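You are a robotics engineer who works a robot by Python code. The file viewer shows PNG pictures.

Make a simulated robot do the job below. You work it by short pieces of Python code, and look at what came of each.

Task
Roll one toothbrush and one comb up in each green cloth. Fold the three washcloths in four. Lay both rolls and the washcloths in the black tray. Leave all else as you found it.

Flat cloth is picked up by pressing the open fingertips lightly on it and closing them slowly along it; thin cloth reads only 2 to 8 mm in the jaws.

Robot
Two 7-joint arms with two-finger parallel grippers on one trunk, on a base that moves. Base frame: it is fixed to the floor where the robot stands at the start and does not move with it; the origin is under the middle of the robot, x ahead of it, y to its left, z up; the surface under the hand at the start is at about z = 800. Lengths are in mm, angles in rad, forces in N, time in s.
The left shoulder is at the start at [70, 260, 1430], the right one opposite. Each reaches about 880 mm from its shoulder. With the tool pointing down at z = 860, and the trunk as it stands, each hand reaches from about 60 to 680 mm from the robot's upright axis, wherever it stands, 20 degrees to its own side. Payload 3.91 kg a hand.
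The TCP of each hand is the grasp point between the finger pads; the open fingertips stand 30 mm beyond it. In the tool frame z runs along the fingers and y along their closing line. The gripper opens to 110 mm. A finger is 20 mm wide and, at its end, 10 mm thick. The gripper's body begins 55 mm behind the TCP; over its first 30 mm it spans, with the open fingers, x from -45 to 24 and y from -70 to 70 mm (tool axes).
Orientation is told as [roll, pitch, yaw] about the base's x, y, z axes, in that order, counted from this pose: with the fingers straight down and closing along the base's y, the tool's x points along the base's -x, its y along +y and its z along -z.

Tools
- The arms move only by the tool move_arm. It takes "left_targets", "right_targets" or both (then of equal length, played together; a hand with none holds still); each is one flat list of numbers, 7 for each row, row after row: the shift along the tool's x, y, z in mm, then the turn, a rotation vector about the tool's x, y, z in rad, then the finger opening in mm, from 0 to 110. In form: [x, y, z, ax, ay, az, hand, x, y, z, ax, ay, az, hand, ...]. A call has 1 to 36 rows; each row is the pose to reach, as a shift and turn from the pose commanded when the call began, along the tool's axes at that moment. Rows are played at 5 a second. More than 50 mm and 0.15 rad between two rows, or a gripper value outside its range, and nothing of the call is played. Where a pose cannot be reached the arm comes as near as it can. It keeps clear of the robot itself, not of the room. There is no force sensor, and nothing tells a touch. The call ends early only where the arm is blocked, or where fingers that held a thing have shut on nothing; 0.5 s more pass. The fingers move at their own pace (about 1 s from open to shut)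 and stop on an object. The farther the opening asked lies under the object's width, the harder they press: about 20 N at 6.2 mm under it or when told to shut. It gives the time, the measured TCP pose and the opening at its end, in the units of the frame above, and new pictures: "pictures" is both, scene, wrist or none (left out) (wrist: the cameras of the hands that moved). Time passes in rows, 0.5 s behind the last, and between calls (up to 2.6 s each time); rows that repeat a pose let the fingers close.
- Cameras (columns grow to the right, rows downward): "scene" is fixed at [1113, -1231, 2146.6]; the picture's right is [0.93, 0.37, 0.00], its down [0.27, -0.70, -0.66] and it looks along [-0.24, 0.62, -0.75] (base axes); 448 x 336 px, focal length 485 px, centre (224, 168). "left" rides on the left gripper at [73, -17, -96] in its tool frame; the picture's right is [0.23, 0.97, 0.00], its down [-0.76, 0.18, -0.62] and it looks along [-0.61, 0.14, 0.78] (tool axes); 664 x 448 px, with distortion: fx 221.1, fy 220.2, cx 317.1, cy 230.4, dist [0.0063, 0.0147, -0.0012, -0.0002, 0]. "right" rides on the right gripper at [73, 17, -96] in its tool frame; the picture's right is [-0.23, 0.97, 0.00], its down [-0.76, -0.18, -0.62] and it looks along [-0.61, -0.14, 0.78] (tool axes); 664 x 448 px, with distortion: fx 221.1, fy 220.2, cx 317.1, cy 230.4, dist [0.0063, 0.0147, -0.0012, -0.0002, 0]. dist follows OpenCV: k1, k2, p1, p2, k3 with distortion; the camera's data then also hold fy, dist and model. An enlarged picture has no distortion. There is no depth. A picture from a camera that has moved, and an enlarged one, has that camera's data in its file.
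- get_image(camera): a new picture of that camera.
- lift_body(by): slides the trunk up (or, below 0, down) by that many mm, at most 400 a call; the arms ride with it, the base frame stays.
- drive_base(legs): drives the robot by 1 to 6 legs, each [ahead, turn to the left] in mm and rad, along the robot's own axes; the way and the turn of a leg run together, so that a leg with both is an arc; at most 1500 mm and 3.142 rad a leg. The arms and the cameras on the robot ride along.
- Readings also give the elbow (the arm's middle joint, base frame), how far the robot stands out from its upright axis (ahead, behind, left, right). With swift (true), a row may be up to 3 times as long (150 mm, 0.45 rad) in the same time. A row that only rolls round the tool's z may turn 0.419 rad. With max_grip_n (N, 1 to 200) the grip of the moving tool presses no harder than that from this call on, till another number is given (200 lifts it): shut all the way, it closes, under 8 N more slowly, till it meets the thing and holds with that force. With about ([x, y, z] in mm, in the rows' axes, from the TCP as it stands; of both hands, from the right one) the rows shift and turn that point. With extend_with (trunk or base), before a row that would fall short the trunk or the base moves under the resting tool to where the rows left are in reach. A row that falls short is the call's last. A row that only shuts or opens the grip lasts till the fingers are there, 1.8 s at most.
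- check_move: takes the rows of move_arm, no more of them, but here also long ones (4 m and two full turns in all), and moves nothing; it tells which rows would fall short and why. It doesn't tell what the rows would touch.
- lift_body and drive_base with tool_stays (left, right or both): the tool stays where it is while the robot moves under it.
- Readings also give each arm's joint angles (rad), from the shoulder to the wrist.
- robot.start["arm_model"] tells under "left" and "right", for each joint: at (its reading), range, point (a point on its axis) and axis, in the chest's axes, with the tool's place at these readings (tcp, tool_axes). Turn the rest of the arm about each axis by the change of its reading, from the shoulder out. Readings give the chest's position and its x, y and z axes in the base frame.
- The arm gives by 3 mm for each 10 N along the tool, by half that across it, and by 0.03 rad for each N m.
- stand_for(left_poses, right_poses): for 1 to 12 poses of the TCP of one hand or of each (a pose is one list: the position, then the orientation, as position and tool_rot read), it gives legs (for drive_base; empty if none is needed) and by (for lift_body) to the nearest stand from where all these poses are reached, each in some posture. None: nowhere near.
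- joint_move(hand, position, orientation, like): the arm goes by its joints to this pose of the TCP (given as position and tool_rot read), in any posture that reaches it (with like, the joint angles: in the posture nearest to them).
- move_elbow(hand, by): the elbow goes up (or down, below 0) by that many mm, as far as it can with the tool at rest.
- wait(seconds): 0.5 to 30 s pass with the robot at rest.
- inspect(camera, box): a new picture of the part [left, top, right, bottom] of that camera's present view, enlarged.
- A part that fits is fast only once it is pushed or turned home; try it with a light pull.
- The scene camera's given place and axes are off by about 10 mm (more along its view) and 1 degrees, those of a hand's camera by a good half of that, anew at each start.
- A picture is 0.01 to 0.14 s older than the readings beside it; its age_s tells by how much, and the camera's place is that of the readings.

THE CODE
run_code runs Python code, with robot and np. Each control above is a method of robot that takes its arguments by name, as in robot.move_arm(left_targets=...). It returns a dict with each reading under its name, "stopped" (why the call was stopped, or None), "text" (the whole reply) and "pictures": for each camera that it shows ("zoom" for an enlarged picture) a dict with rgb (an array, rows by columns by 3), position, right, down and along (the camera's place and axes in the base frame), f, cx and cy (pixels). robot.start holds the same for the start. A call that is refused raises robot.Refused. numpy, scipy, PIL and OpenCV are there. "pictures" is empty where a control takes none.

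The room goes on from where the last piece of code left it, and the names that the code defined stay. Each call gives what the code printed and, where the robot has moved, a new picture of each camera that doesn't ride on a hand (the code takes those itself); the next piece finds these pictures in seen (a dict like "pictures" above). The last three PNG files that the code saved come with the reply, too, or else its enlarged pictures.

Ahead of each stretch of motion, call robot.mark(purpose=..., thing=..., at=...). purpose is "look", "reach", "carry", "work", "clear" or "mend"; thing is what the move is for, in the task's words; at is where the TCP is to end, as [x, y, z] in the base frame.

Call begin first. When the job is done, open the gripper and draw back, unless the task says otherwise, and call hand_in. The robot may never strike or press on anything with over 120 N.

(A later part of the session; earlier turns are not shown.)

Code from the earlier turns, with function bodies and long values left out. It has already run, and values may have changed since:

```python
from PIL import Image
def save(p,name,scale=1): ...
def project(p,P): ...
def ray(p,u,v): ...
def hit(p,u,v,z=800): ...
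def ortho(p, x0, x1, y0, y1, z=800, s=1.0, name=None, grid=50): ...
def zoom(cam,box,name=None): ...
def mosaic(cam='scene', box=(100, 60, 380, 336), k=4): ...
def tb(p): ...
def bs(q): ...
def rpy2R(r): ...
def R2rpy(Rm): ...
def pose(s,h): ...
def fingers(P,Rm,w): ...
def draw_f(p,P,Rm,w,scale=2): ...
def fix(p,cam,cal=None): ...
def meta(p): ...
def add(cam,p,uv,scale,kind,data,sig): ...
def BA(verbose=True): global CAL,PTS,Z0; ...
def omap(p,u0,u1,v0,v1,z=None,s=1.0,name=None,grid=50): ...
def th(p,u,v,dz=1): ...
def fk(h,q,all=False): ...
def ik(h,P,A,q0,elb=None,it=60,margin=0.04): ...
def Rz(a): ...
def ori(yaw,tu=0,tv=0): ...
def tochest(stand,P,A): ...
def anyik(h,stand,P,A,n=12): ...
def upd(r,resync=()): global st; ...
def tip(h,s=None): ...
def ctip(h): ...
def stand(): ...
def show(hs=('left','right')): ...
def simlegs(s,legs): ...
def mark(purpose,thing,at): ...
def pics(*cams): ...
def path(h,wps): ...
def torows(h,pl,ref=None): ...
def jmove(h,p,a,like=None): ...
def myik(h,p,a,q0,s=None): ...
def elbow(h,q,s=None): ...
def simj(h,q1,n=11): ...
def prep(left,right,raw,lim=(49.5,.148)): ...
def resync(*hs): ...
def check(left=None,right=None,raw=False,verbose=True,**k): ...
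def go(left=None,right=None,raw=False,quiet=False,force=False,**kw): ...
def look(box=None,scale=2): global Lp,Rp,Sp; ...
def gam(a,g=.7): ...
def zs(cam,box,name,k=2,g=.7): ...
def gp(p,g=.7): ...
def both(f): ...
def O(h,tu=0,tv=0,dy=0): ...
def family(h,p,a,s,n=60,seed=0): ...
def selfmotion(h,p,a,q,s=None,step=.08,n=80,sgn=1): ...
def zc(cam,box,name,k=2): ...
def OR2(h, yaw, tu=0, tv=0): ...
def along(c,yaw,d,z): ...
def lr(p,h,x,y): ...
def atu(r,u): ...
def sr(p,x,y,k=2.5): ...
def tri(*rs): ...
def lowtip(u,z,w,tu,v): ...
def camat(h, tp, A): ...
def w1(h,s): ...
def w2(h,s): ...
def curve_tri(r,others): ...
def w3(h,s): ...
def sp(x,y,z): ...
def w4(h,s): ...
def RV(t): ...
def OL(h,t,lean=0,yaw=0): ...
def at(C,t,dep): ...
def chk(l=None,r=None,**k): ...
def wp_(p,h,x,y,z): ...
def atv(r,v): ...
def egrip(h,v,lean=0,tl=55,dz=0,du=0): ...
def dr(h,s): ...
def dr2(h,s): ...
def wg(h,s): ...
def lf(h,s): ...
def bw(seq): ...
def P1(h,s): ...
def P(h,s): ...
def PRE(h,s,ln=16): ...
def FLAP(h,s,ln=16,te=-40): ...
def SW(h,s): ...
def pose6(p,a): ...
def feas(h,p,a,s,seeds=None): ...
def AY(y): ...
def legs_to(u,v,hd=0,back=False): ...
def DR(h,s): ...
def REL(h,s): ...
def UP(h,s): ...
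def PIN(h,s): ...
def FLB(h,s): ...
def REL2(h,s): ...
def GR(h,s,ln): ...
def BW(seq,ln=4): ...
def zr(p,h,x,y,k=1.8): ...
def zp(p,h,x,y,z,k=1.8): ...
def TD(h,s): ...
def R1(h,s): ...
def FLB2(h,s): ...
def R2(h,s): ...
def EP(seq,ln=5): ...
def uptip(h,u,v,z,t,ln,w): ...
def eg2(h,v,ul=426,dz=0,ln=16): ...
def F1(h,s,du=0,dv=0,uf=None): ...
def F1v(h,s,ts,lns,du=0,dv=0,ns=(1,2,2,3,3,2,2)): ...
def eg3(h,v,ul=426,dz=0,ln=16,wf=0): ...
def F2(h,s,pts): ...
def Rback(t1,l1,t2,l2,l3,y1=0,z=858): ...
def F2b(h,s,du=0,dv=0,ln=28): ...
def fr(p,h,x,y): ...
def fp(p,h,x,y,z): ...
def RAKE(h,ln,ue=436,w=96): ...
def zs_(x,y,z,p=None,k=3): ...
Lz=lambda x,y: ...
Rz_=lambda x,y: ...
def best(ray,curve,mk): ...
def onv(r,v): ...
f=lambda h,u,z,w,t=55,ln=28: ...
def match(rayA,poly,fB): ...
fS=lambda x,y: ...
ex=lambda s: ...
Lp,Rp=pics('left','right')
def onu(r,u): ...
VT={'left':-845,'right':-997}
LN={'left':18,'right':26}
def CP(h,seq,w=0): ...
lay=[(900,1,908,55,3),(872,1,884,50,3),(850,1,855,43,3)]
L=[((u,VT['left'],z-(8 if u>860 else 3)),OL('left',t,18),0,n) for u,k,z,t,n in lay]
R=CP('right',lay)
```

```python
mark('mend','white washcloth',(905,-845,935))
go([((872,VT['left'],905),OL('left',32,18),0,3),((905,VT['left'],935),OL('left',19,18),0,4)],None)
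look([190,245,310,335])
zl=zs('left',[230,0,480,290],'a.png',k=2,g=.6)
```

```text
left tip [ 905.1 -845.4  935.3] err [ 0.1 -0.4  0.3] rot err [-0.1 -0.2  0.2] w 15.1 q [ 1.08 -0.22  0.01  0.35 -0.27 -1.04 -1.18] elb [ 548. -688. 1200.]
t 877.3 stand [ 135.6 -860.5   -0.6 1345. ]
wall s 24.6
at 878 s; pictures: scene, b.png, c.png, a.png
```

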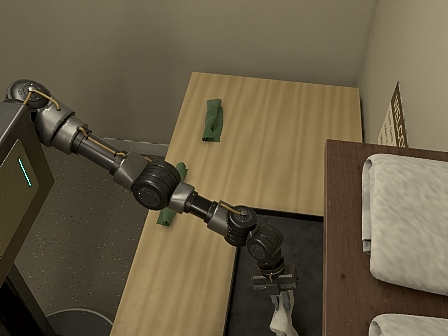

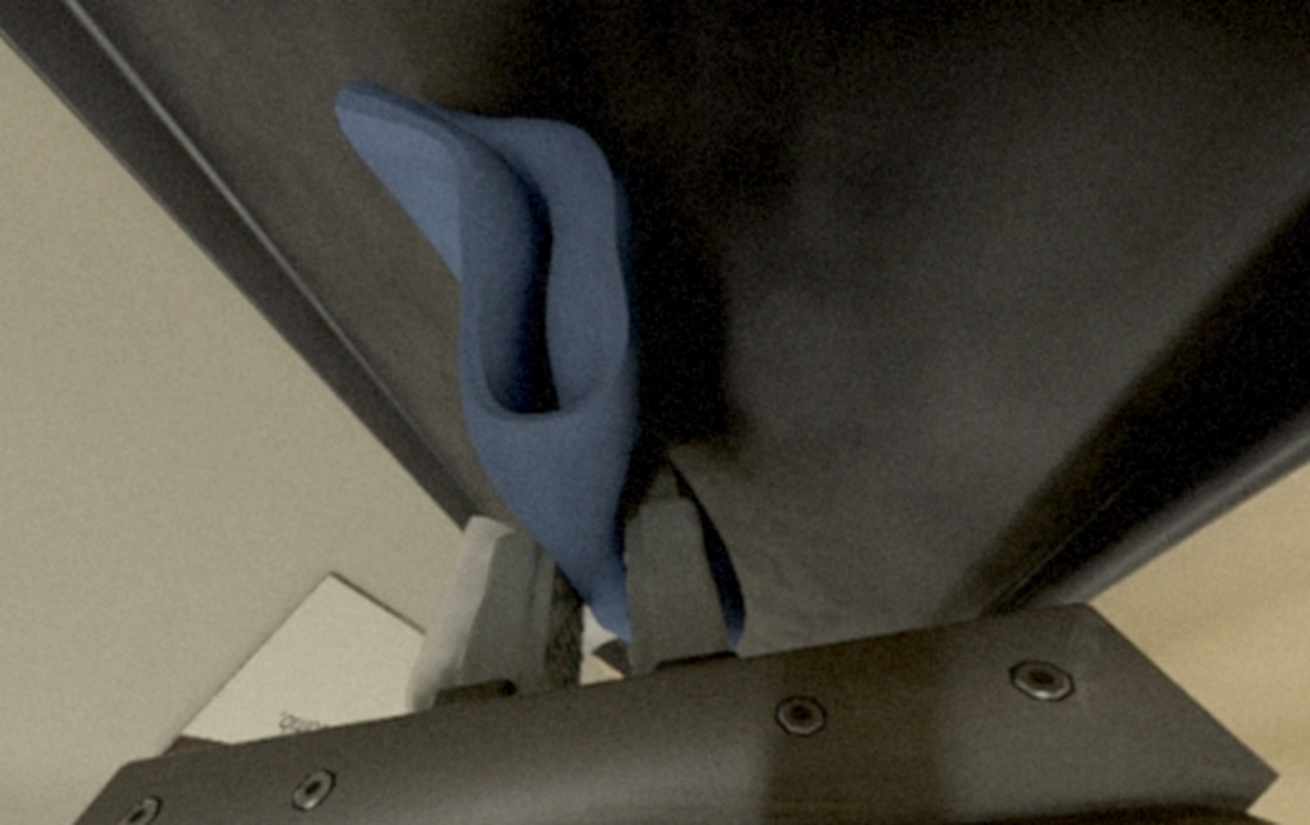

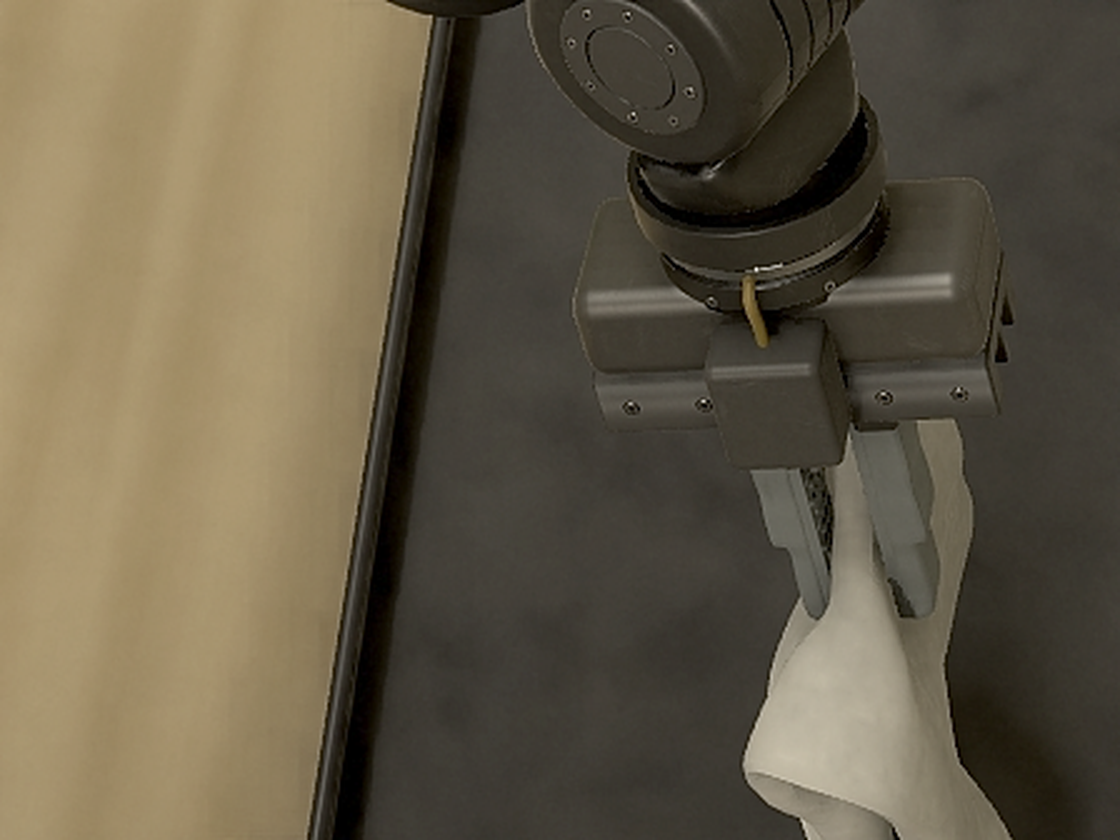

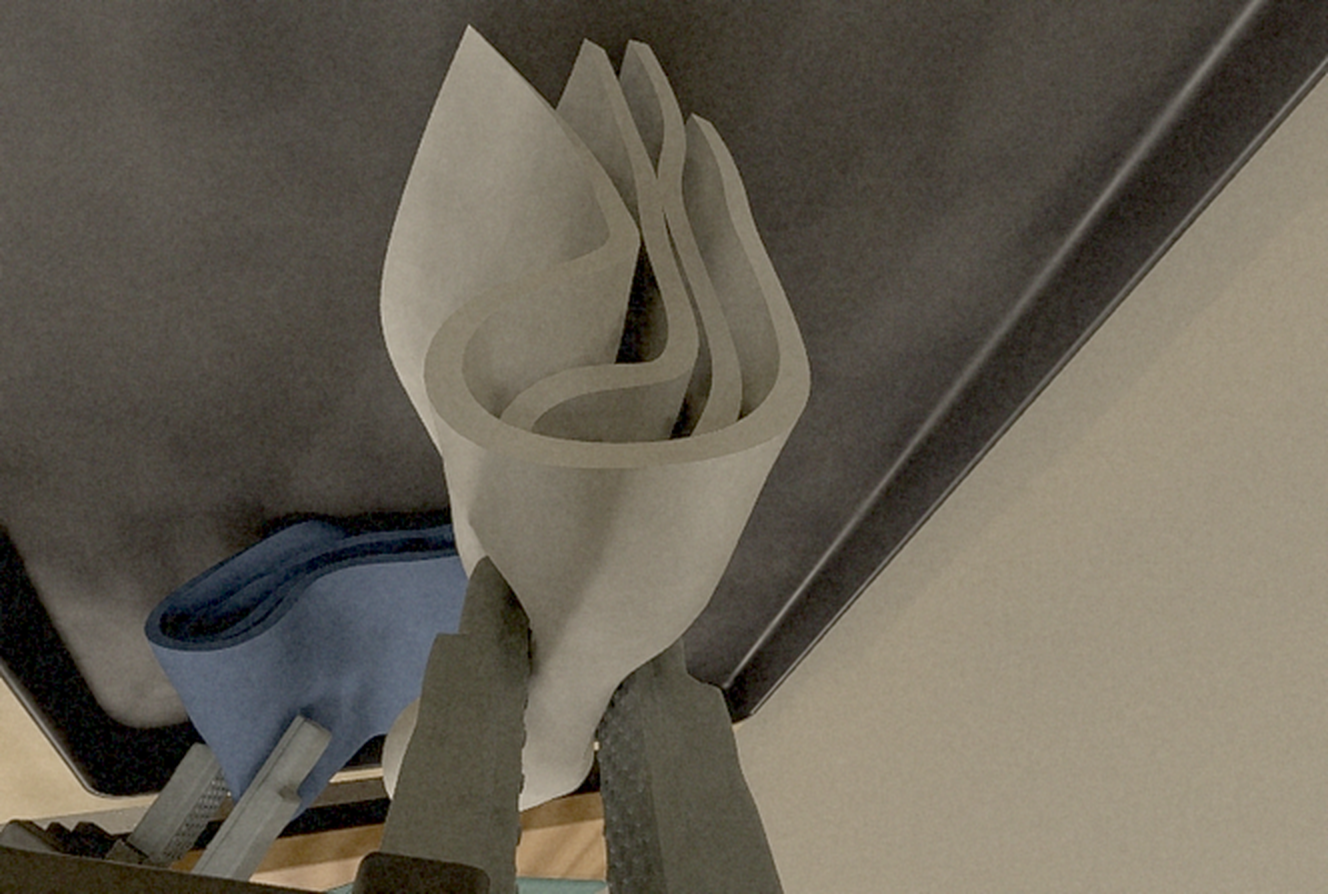

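```python
zl2=zs('left',[175,150,305,230],'b.png',k=2,g=.5)
for p in ((470,27),(605,245),(590,40),(637,42),(700,116),(640,235)): print(p,[onv(zr(zl,'left',*p,2),v) for v in (-778,-790,-805)])
```

```text
(470, 27) [array([ 890.3, -778. ,  872.5]), array([ 901.5, -790. ,  822.5]), array([ 915.5, -805. ,  760. ])]
(605, 245) [array([ 893. , -778. ,  935.5]), array([ 905.2, -790. ,  908. ]), array([ 920.4, -805. ,  873.6])]
(590, 40) [array([ 911.7, -778. ,  866.2]), array([ 930.6, -790. ,  814. ]), array([ 954.2, -805. ,  748.6])]
(637, 42) [array([ 921.8, -778. ,  861.7]), array([ 944.3, -790. ,  807.8]), array([ 972.5, -805. ,  740.5])]
(700, 116) [array([ 922.4, -778. ,  891.3]), array([ 945.1, -790. ,  848. ]), array([ 973.5, -805. ,  793.9])]
(640, 235) [array([ 898.3, -778. ,  932.2]), array([ 912.5, -790. ,  903.5]), array([ 930.1, -805. ,  867.6])]
at 878 s; pictures: b.png
```

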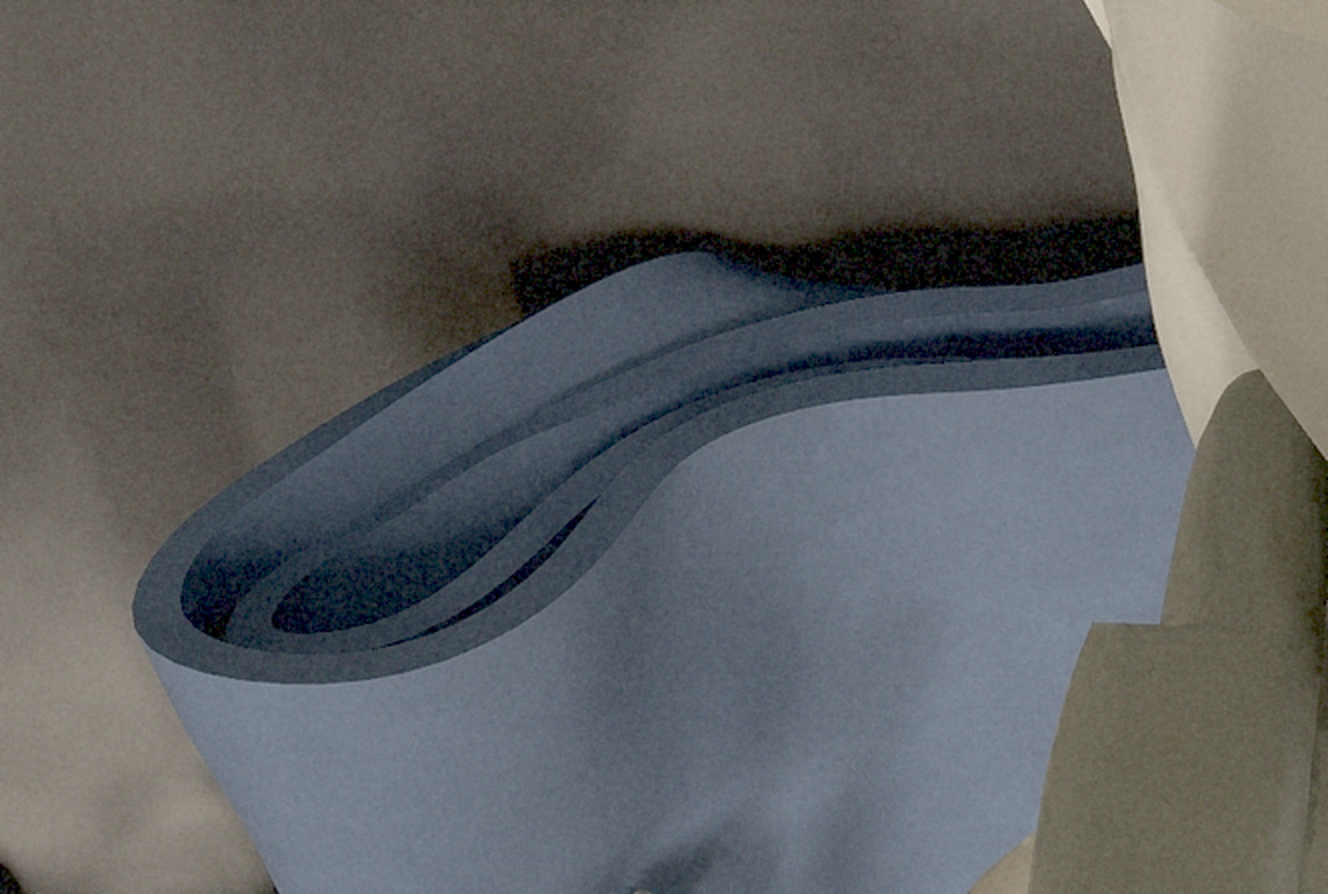

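```python
mark('mend','blue washcloth',(905,-997,940))
go(None,[((872,VT['right'],905),OL('right',32,24),0,3),((905,VT['right'],940),OL('right',20,22),0,4)])
r=robot.lift_body(by=-130,tool_stays='both'); upd(r); show()
look([190,245,310,335])
zl=zs('left',[130,0,480,290],'a.png',k=2,g=.6)
```

```text
right tip [ 904.9 -997.2  940.2] err [-0.1 -0.2  0.2] rot err [-0.3  0.1  0.1] w 12.5 q [ 1.2   0.02 -0.24  0.15 -0.83 -0.74 -0.79] elb [  567. -1127.  1237.]
t 880.7 stand [ 136.  -860.7   -0.6 1345.3]
wall s 15.3
left tip [ 905.7 -845.5  935.8] err [ 0.7 -0.5  0.8] rot err [-0.1 -0.2  0.2] w 15.1 q [ 1.09 -0.26  0.11  0.75 -0.44 -1.46 -1.03] elb [ 547. -699. 1074.]
right tip [ 905.  -997.8  940.7] err [-0.  -0.8  0.7] rot err [0.1 0.  0. ] w 12.5 q [ 1.3   0.08 -0.25  0.42 -1.25 -0.89 -0.31] elb [  575. -1148.  1145.]
t 883.6 stand [ 136.1 -860.6   -0.6 1215.8]
at 885 s; pictures: scene, b.png, c.png, a.png
```

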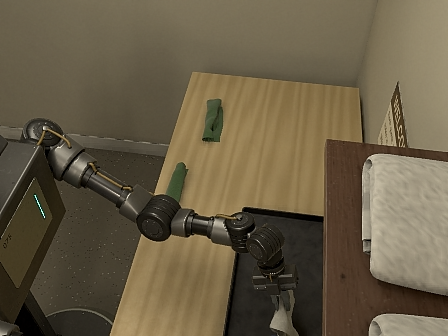

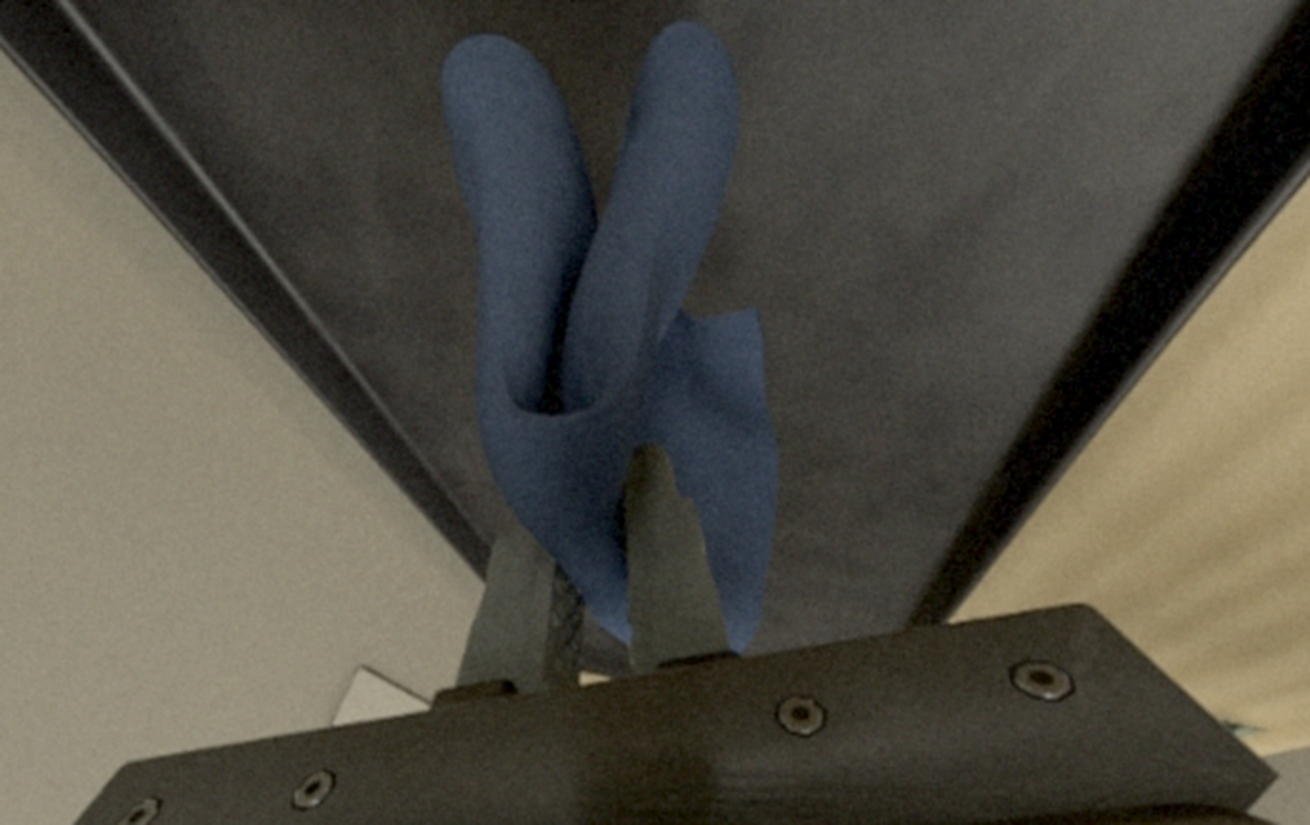

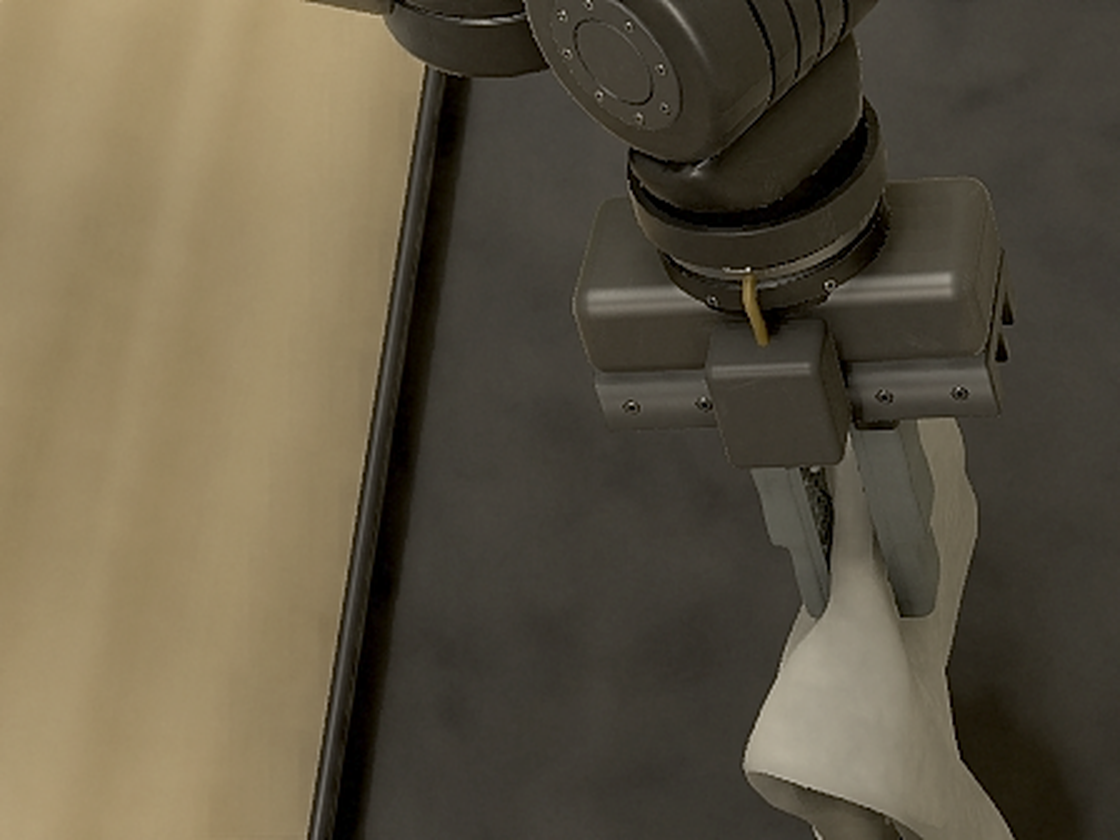

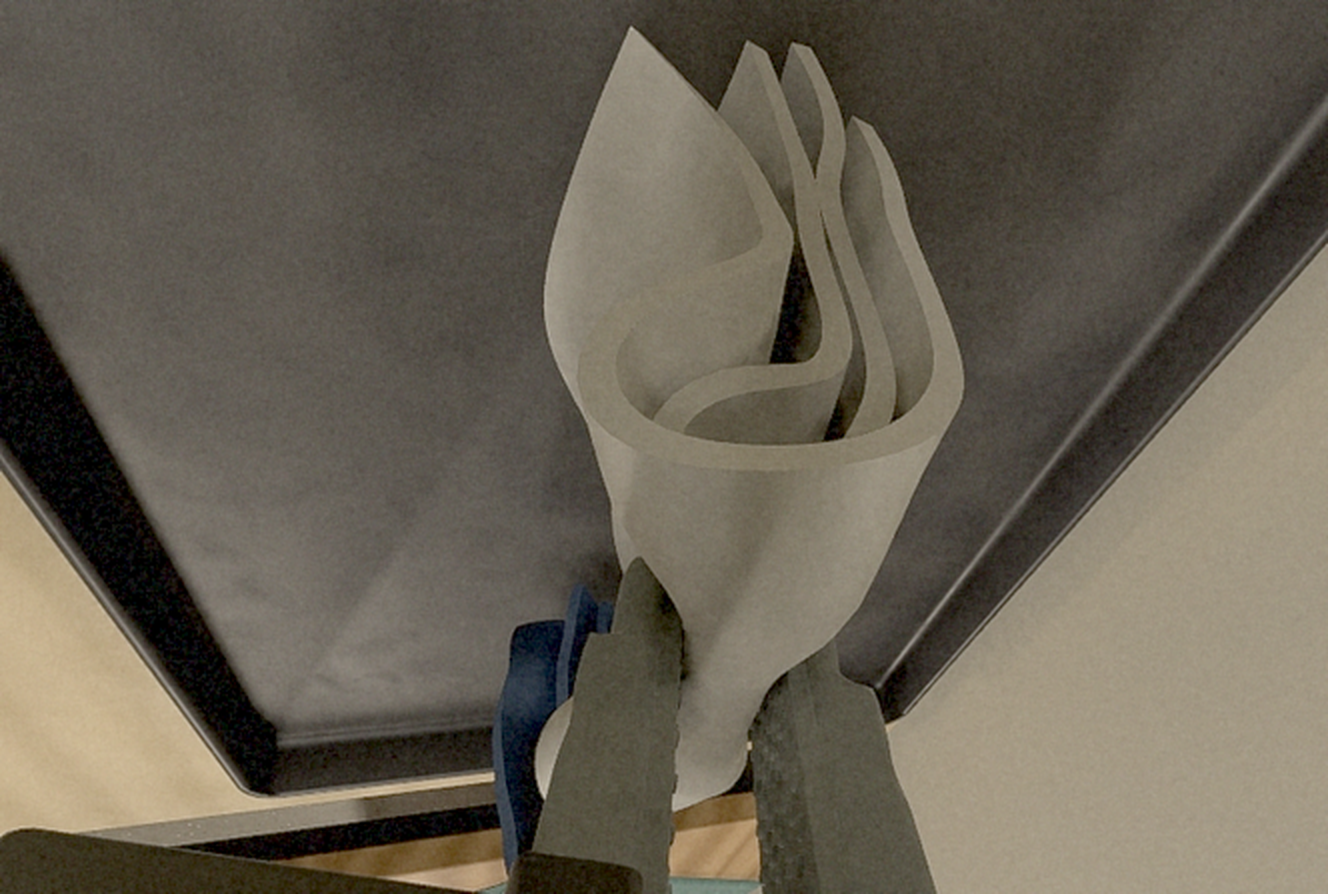

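```python
print(tri(zr(zl,'left',517,630,2),lr(Rp,'right',755,312)))
zr_=zs('right',[270,60,430,280],'b.png',k=2,g=.5)
for p in ((690,22),(490,36),(778,470),(740,650)): print(p,[onv(lr(Rp,'right',*p),v) for v in ((-1050,-1058) if p[1]<100 else (-935,-950))])
print([onv(zr(zl,'left',545,290,2),v) for v in (-830,-845,-860)])
```

```text
(array([ 879.6, -969.9,  836.2]), [1.2, 1.2])
(690, 22) [array([  897.3, -1050. ,   836.4]), array([  891.6, -1058. ,   862.1])]
(490, 36) [array([  959.2, -1050. ,   821.2]), array([  944.8, -1058. ,   849.1])]
(778, 470) [array([ 866.2, -935. ,  880.2]), array([ 865.4, -950. ,  892.4])]
(740, 650) [array([ 869.7, -935. ,  954.6]), array([ 868.6, -950. ,  960.3])]
[array([ 883.2, -830. ,  849.6]), array([ 887.5, -845. ,  820.9]), array([ 891.8, -860. ,  792.3])]
at 885 s; pictures: b.png
```

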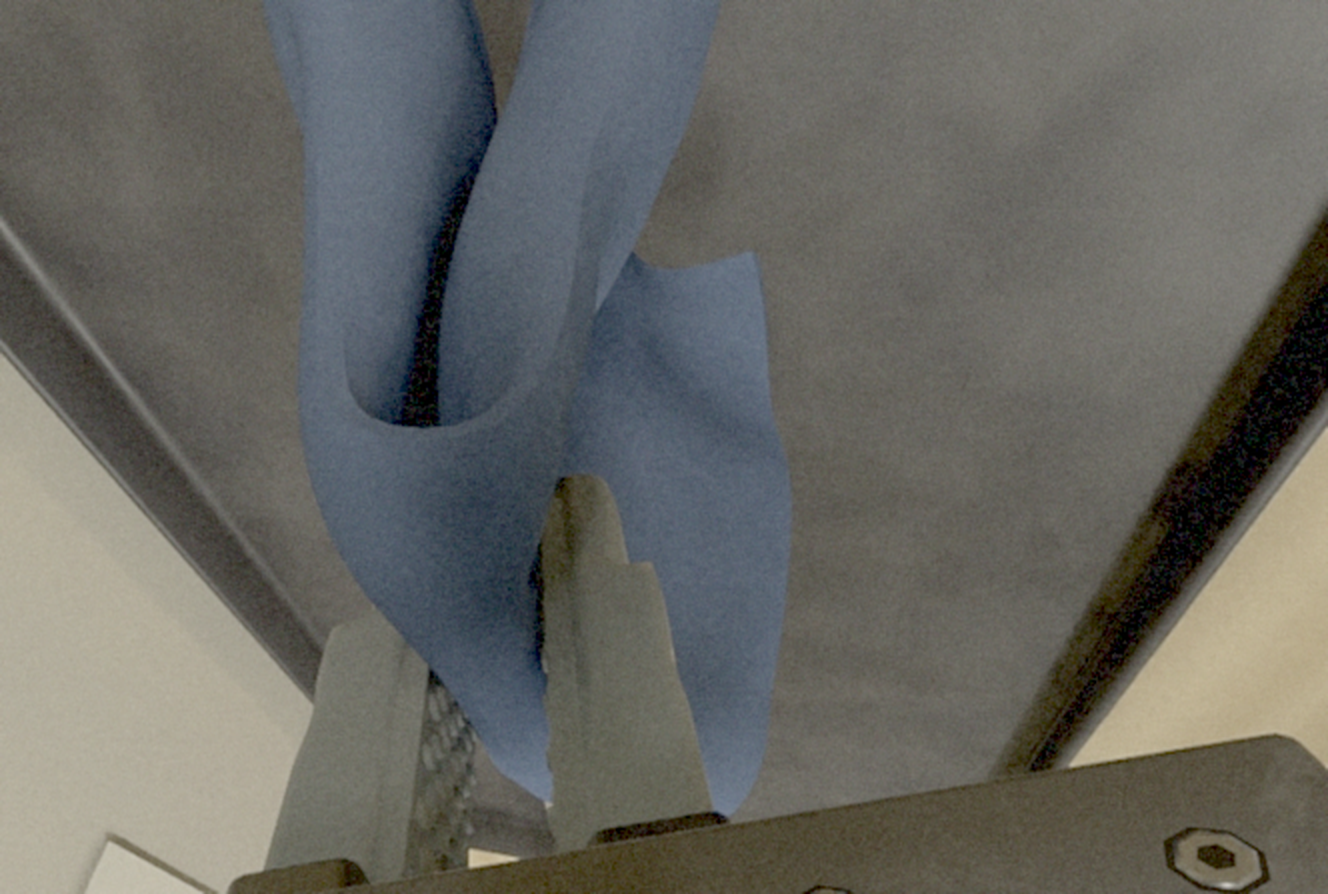

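```python
def FW(h,v,ln,tf,ue=886):
    return [((u,v,z),OL(h,t,ln),0,n) for u,z,t,n in ((810,955,14,3),(712,945,8,3),(708,915,6,2),(760,908,4,3),(810,884,3,3),(855,850,tf-1,3),(ue,822,tf,3))]
for tf in (0,6,12):
    print(tf,chk(FW('left',-845,18,tf),FW('right',-997,24,tf))[1][:420].replace('\n',' '))
```

```text
0 20 rows: left hand would fall short: row 17, 18, 19, 20 (row 17: joint 3 at its end (1 is at the shoulder); short by 13.0 mm and 0.017 rad; no clear posture reaches the last pose from here; it does with the base 100.0 mm ahead and 0.0 to the left; with extend_with the robot looks for a place from which the rows are in reach) right hand would fall short: row 18, 19, 20 (row 18: joint 3 at its end (1 is at the shoulder
6 20 rows: left hand would fall short: row 19, 20 (row 19: joint 3 at its end (1 is at the shoulder); short by 16.0 mm and 0.017 rad; the last pose is in reach with the trunk moved by -50.0 mm; with extend_with the robot looks for a place from which the rows are in reach)
12 20 rows: every row is in reach
at 885 s; pictures: scene
```

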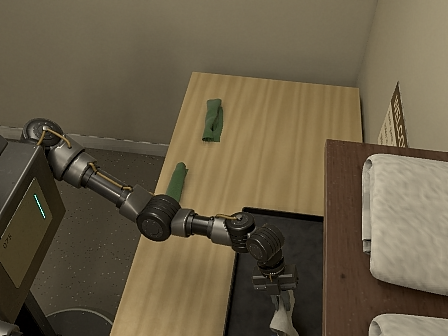

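```python
for tf in (8,10,12):
    L,R=FW('left',-845,18,tf),FW('right',-997,24,tf)
    if chk(L,R)[0]: break
print(tf)
mark('carry','blue and white washcloths',(886,-997,822))
go(L,R)
look([190,245,310,335])
```

```text
12
left tip [ 883.6 -845.6  826.2] err [-2.4 -0.6  4.2] rot err [-0.1  0.1 -0.1] w 14.8 q [ 1.44 -0.21 -2.58  0.33 -0.4   0.8   1.28] elb [ 567. -701. 1142.]
right tip [ 884.  -997.6  824.5] err [-2.  -0.6  2.5] rot err [-0.1 -0.2  0.1] w 12.5 q [ 1.41  0.01 -2.09  0.3  -0.78  0.71  0.61] elb [  575. -1102.  1139.]
t 891.7 stand [ 134.1 -860.4   -0.6 1215.5]
wall s 47.4
at 892 s; pictures: scene, a.png, b.png, c.png
```

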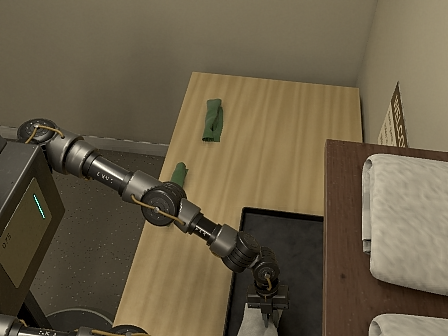

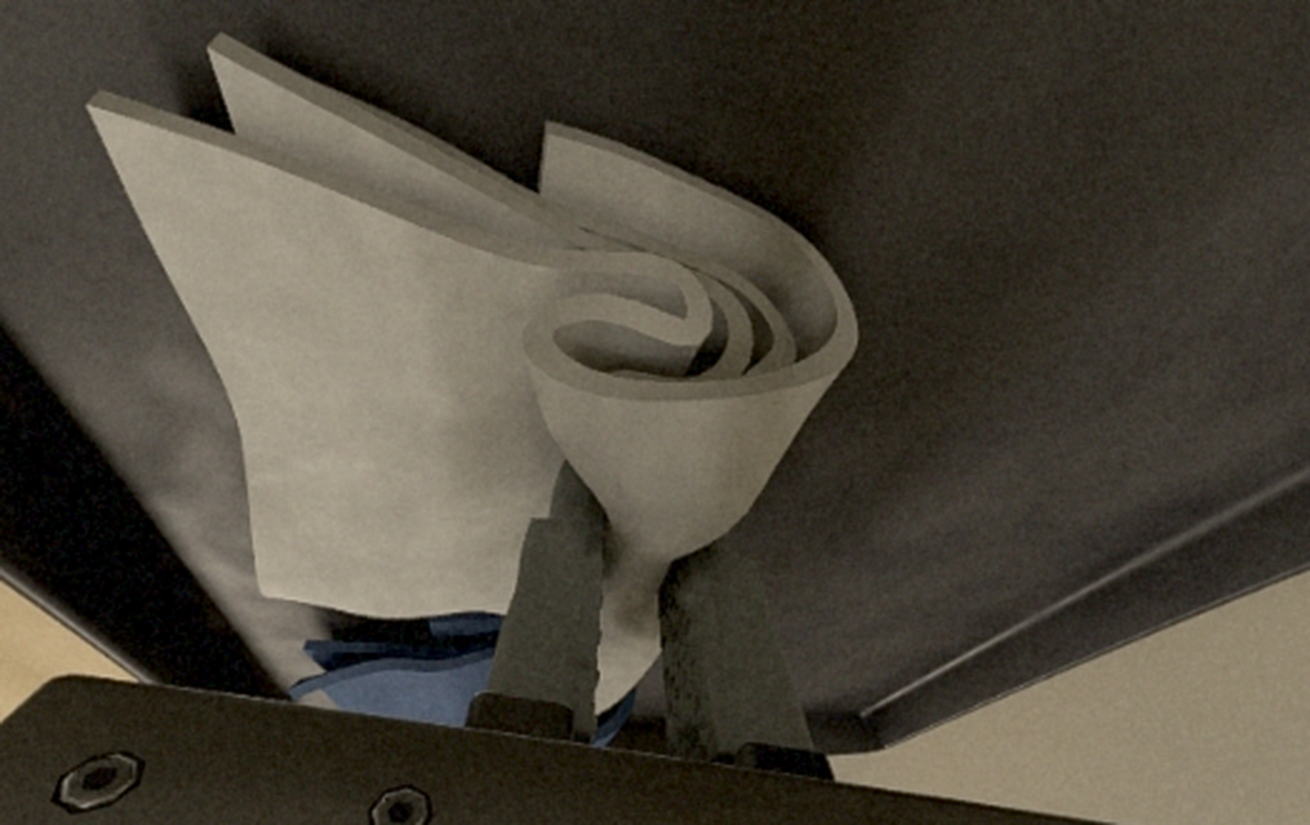

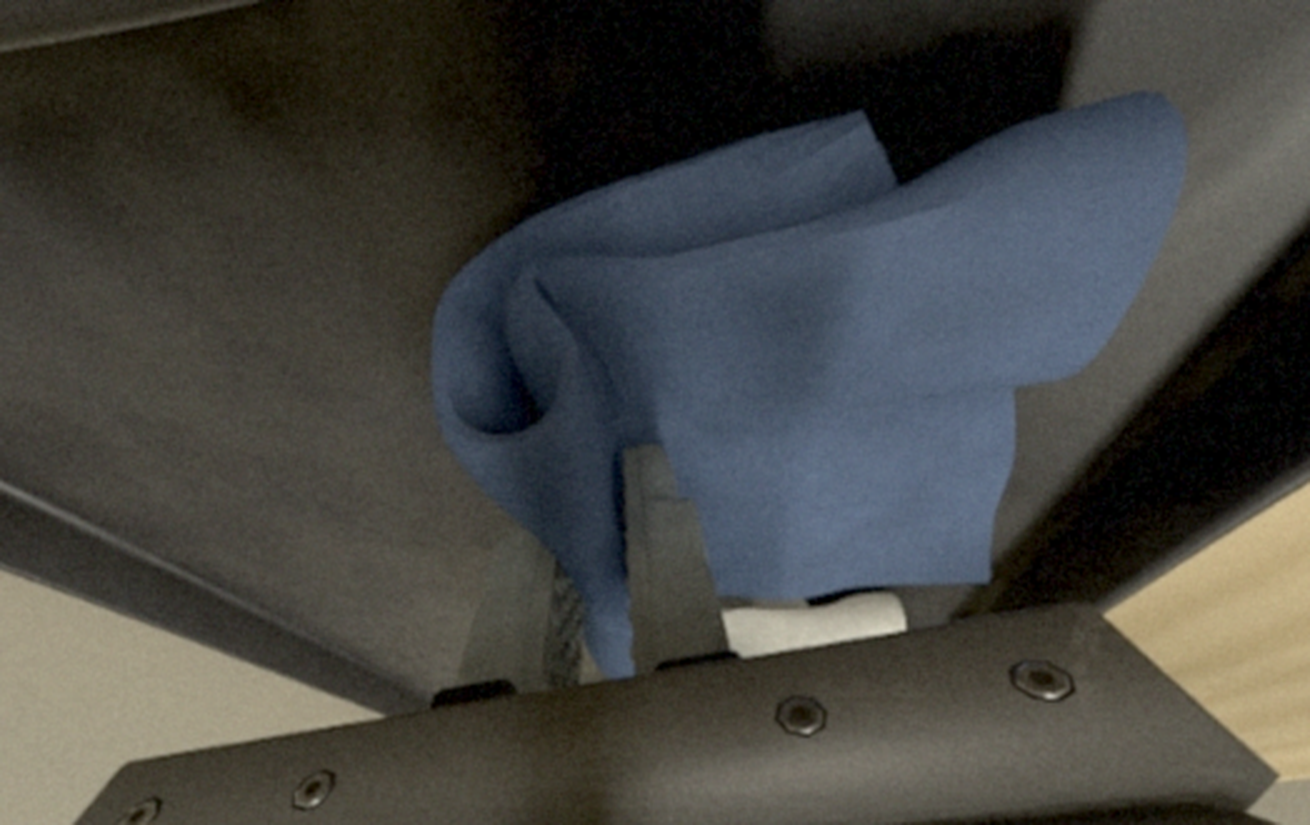

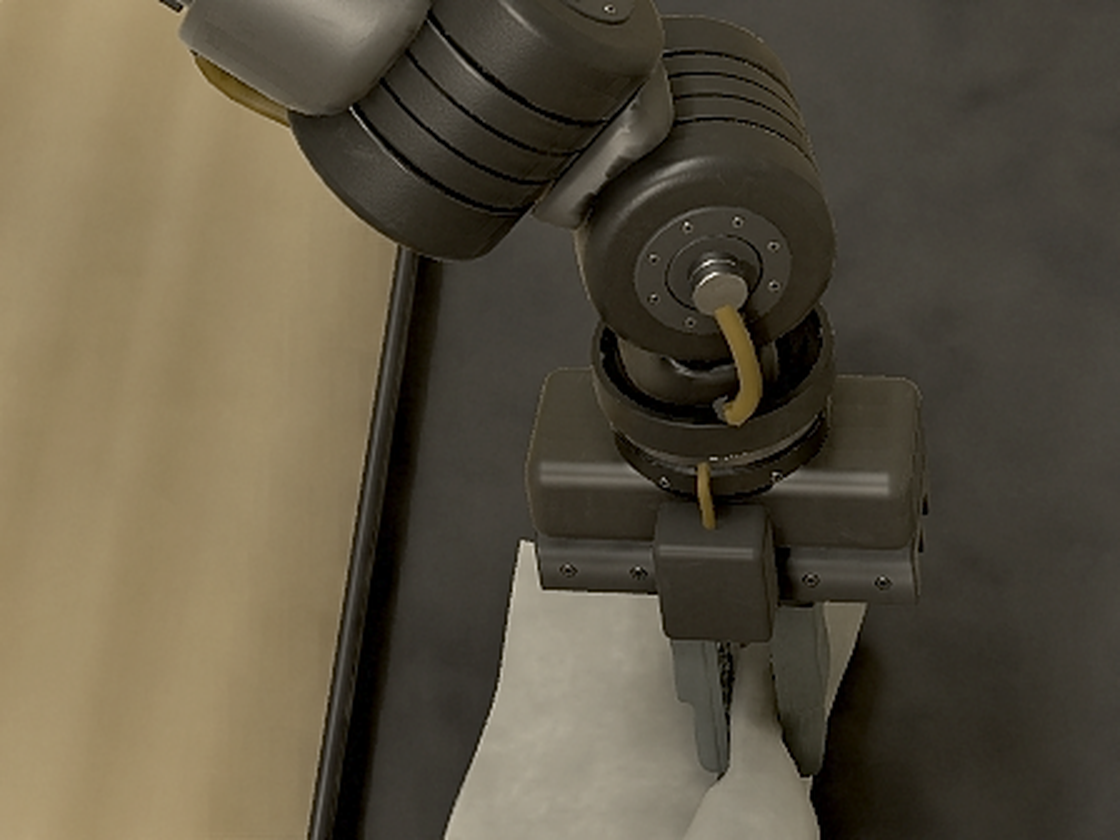

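```python
LN={'left':18,'right':24}
L,R=both(lambda h,s:[((888,VT[h],829),OL(h,13,LN[h]),0,1),((903,VT[h],836),OL(h,18,LN[h]),48,3),((915,VT[h],842),OL(h,23,LN[h]),66,3)])
print(chk(L,R))
mark('clear','blue and white washcloths',(915,-997,842))
go(L,R)
look([190,245,310,335])
```

```text
(True, '7 rows: every row is in reach')
left tip [ 914.7 -845.   842. ] err [-0.3 -0.  -0. ] rot err [-0.1  0.3 -0.2] w 66.3 q [ 1.48 -0.14 -2.32  0.48 -0.53  0.46  1.03] elb [ 576. -680. 1162.]
right tip [ 914.7 -997.7  842.5] err [-0.3 -0.7  0.5] rot err [-0.   0.2 -0. ] w 66.3 q [ 1.4   0.14 -1.73  0.5  -0.81  0.32  0.4 ] elb [  576. -1147.  1146.]
t 893.7 stand [ 135.9 -860.6   -0.6 1214.6]
wall s 10.0
at 894 s; pictures: scene, a.png, b.png, c.png
```

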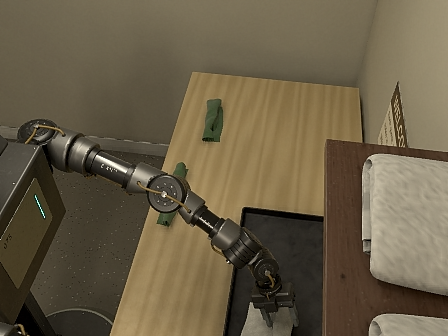

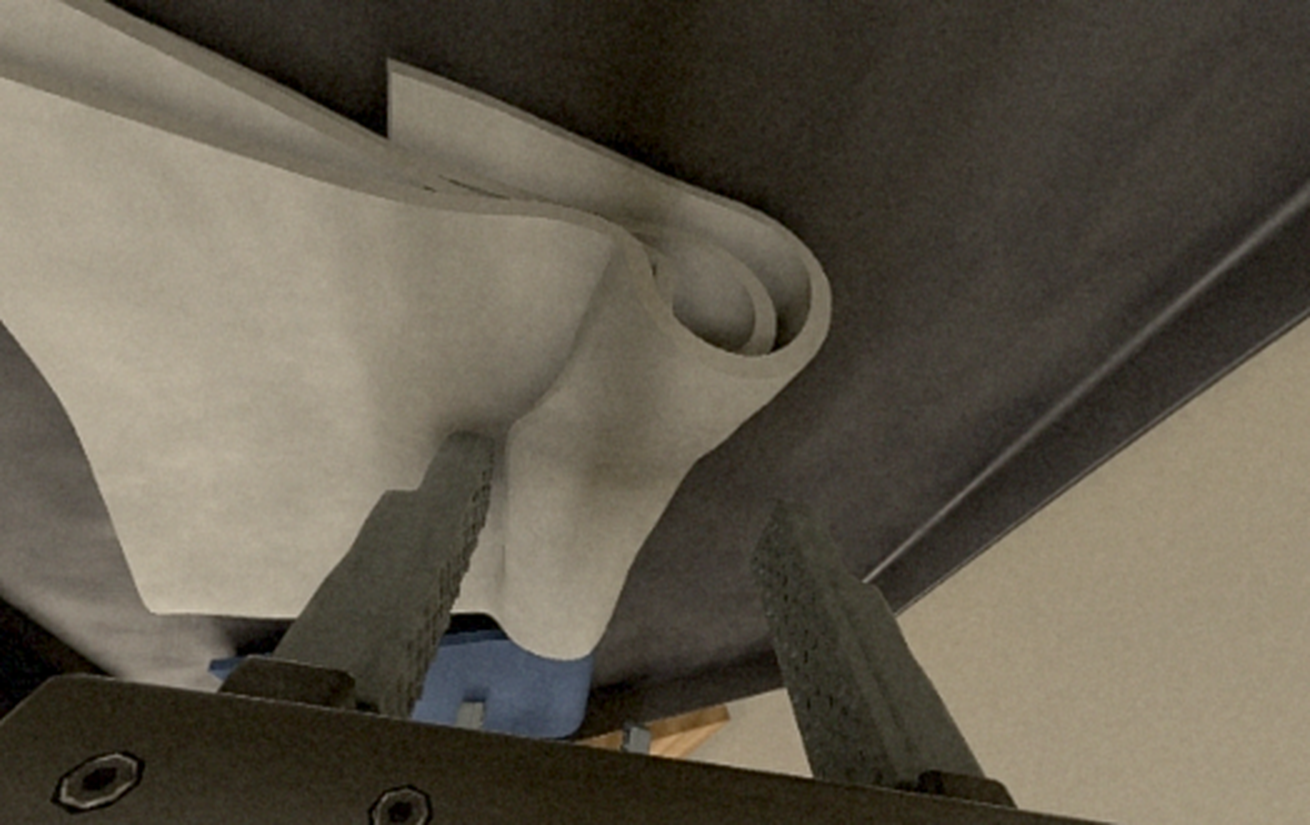

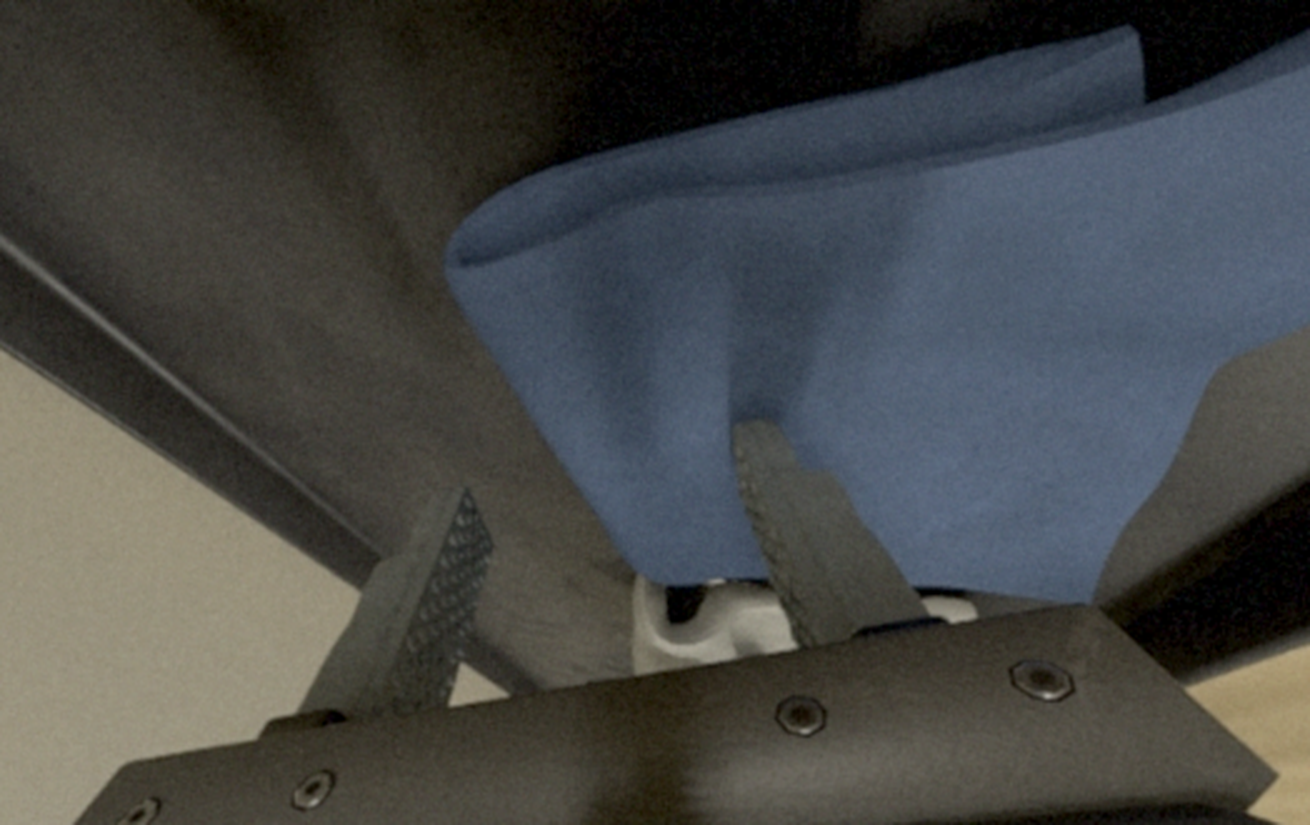

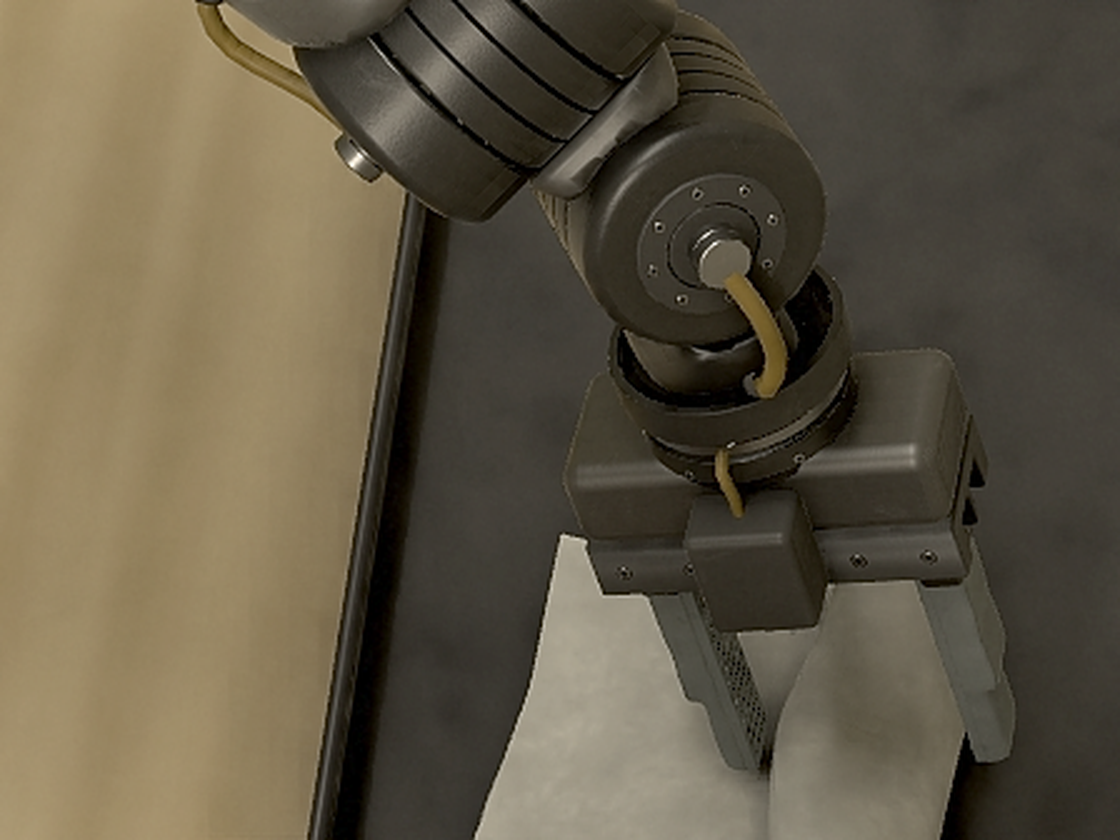

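```python
Lp,Rp=pics('left','right')
Image.fromarray(gam(Lp['rgb'],.6)).resize((1328,896),Image.LANCZOS).save('a.png')
Image.fromarray(gam(Rp['rgb'],.6)).resize((1328,896),Image.LANCZOS).save('b.png')
zl=zs('left',[220,50,440,200],'c.png',k=2,g=.6)
```

```text
at 894 s; pictures: a.png, b.png, c.png
```

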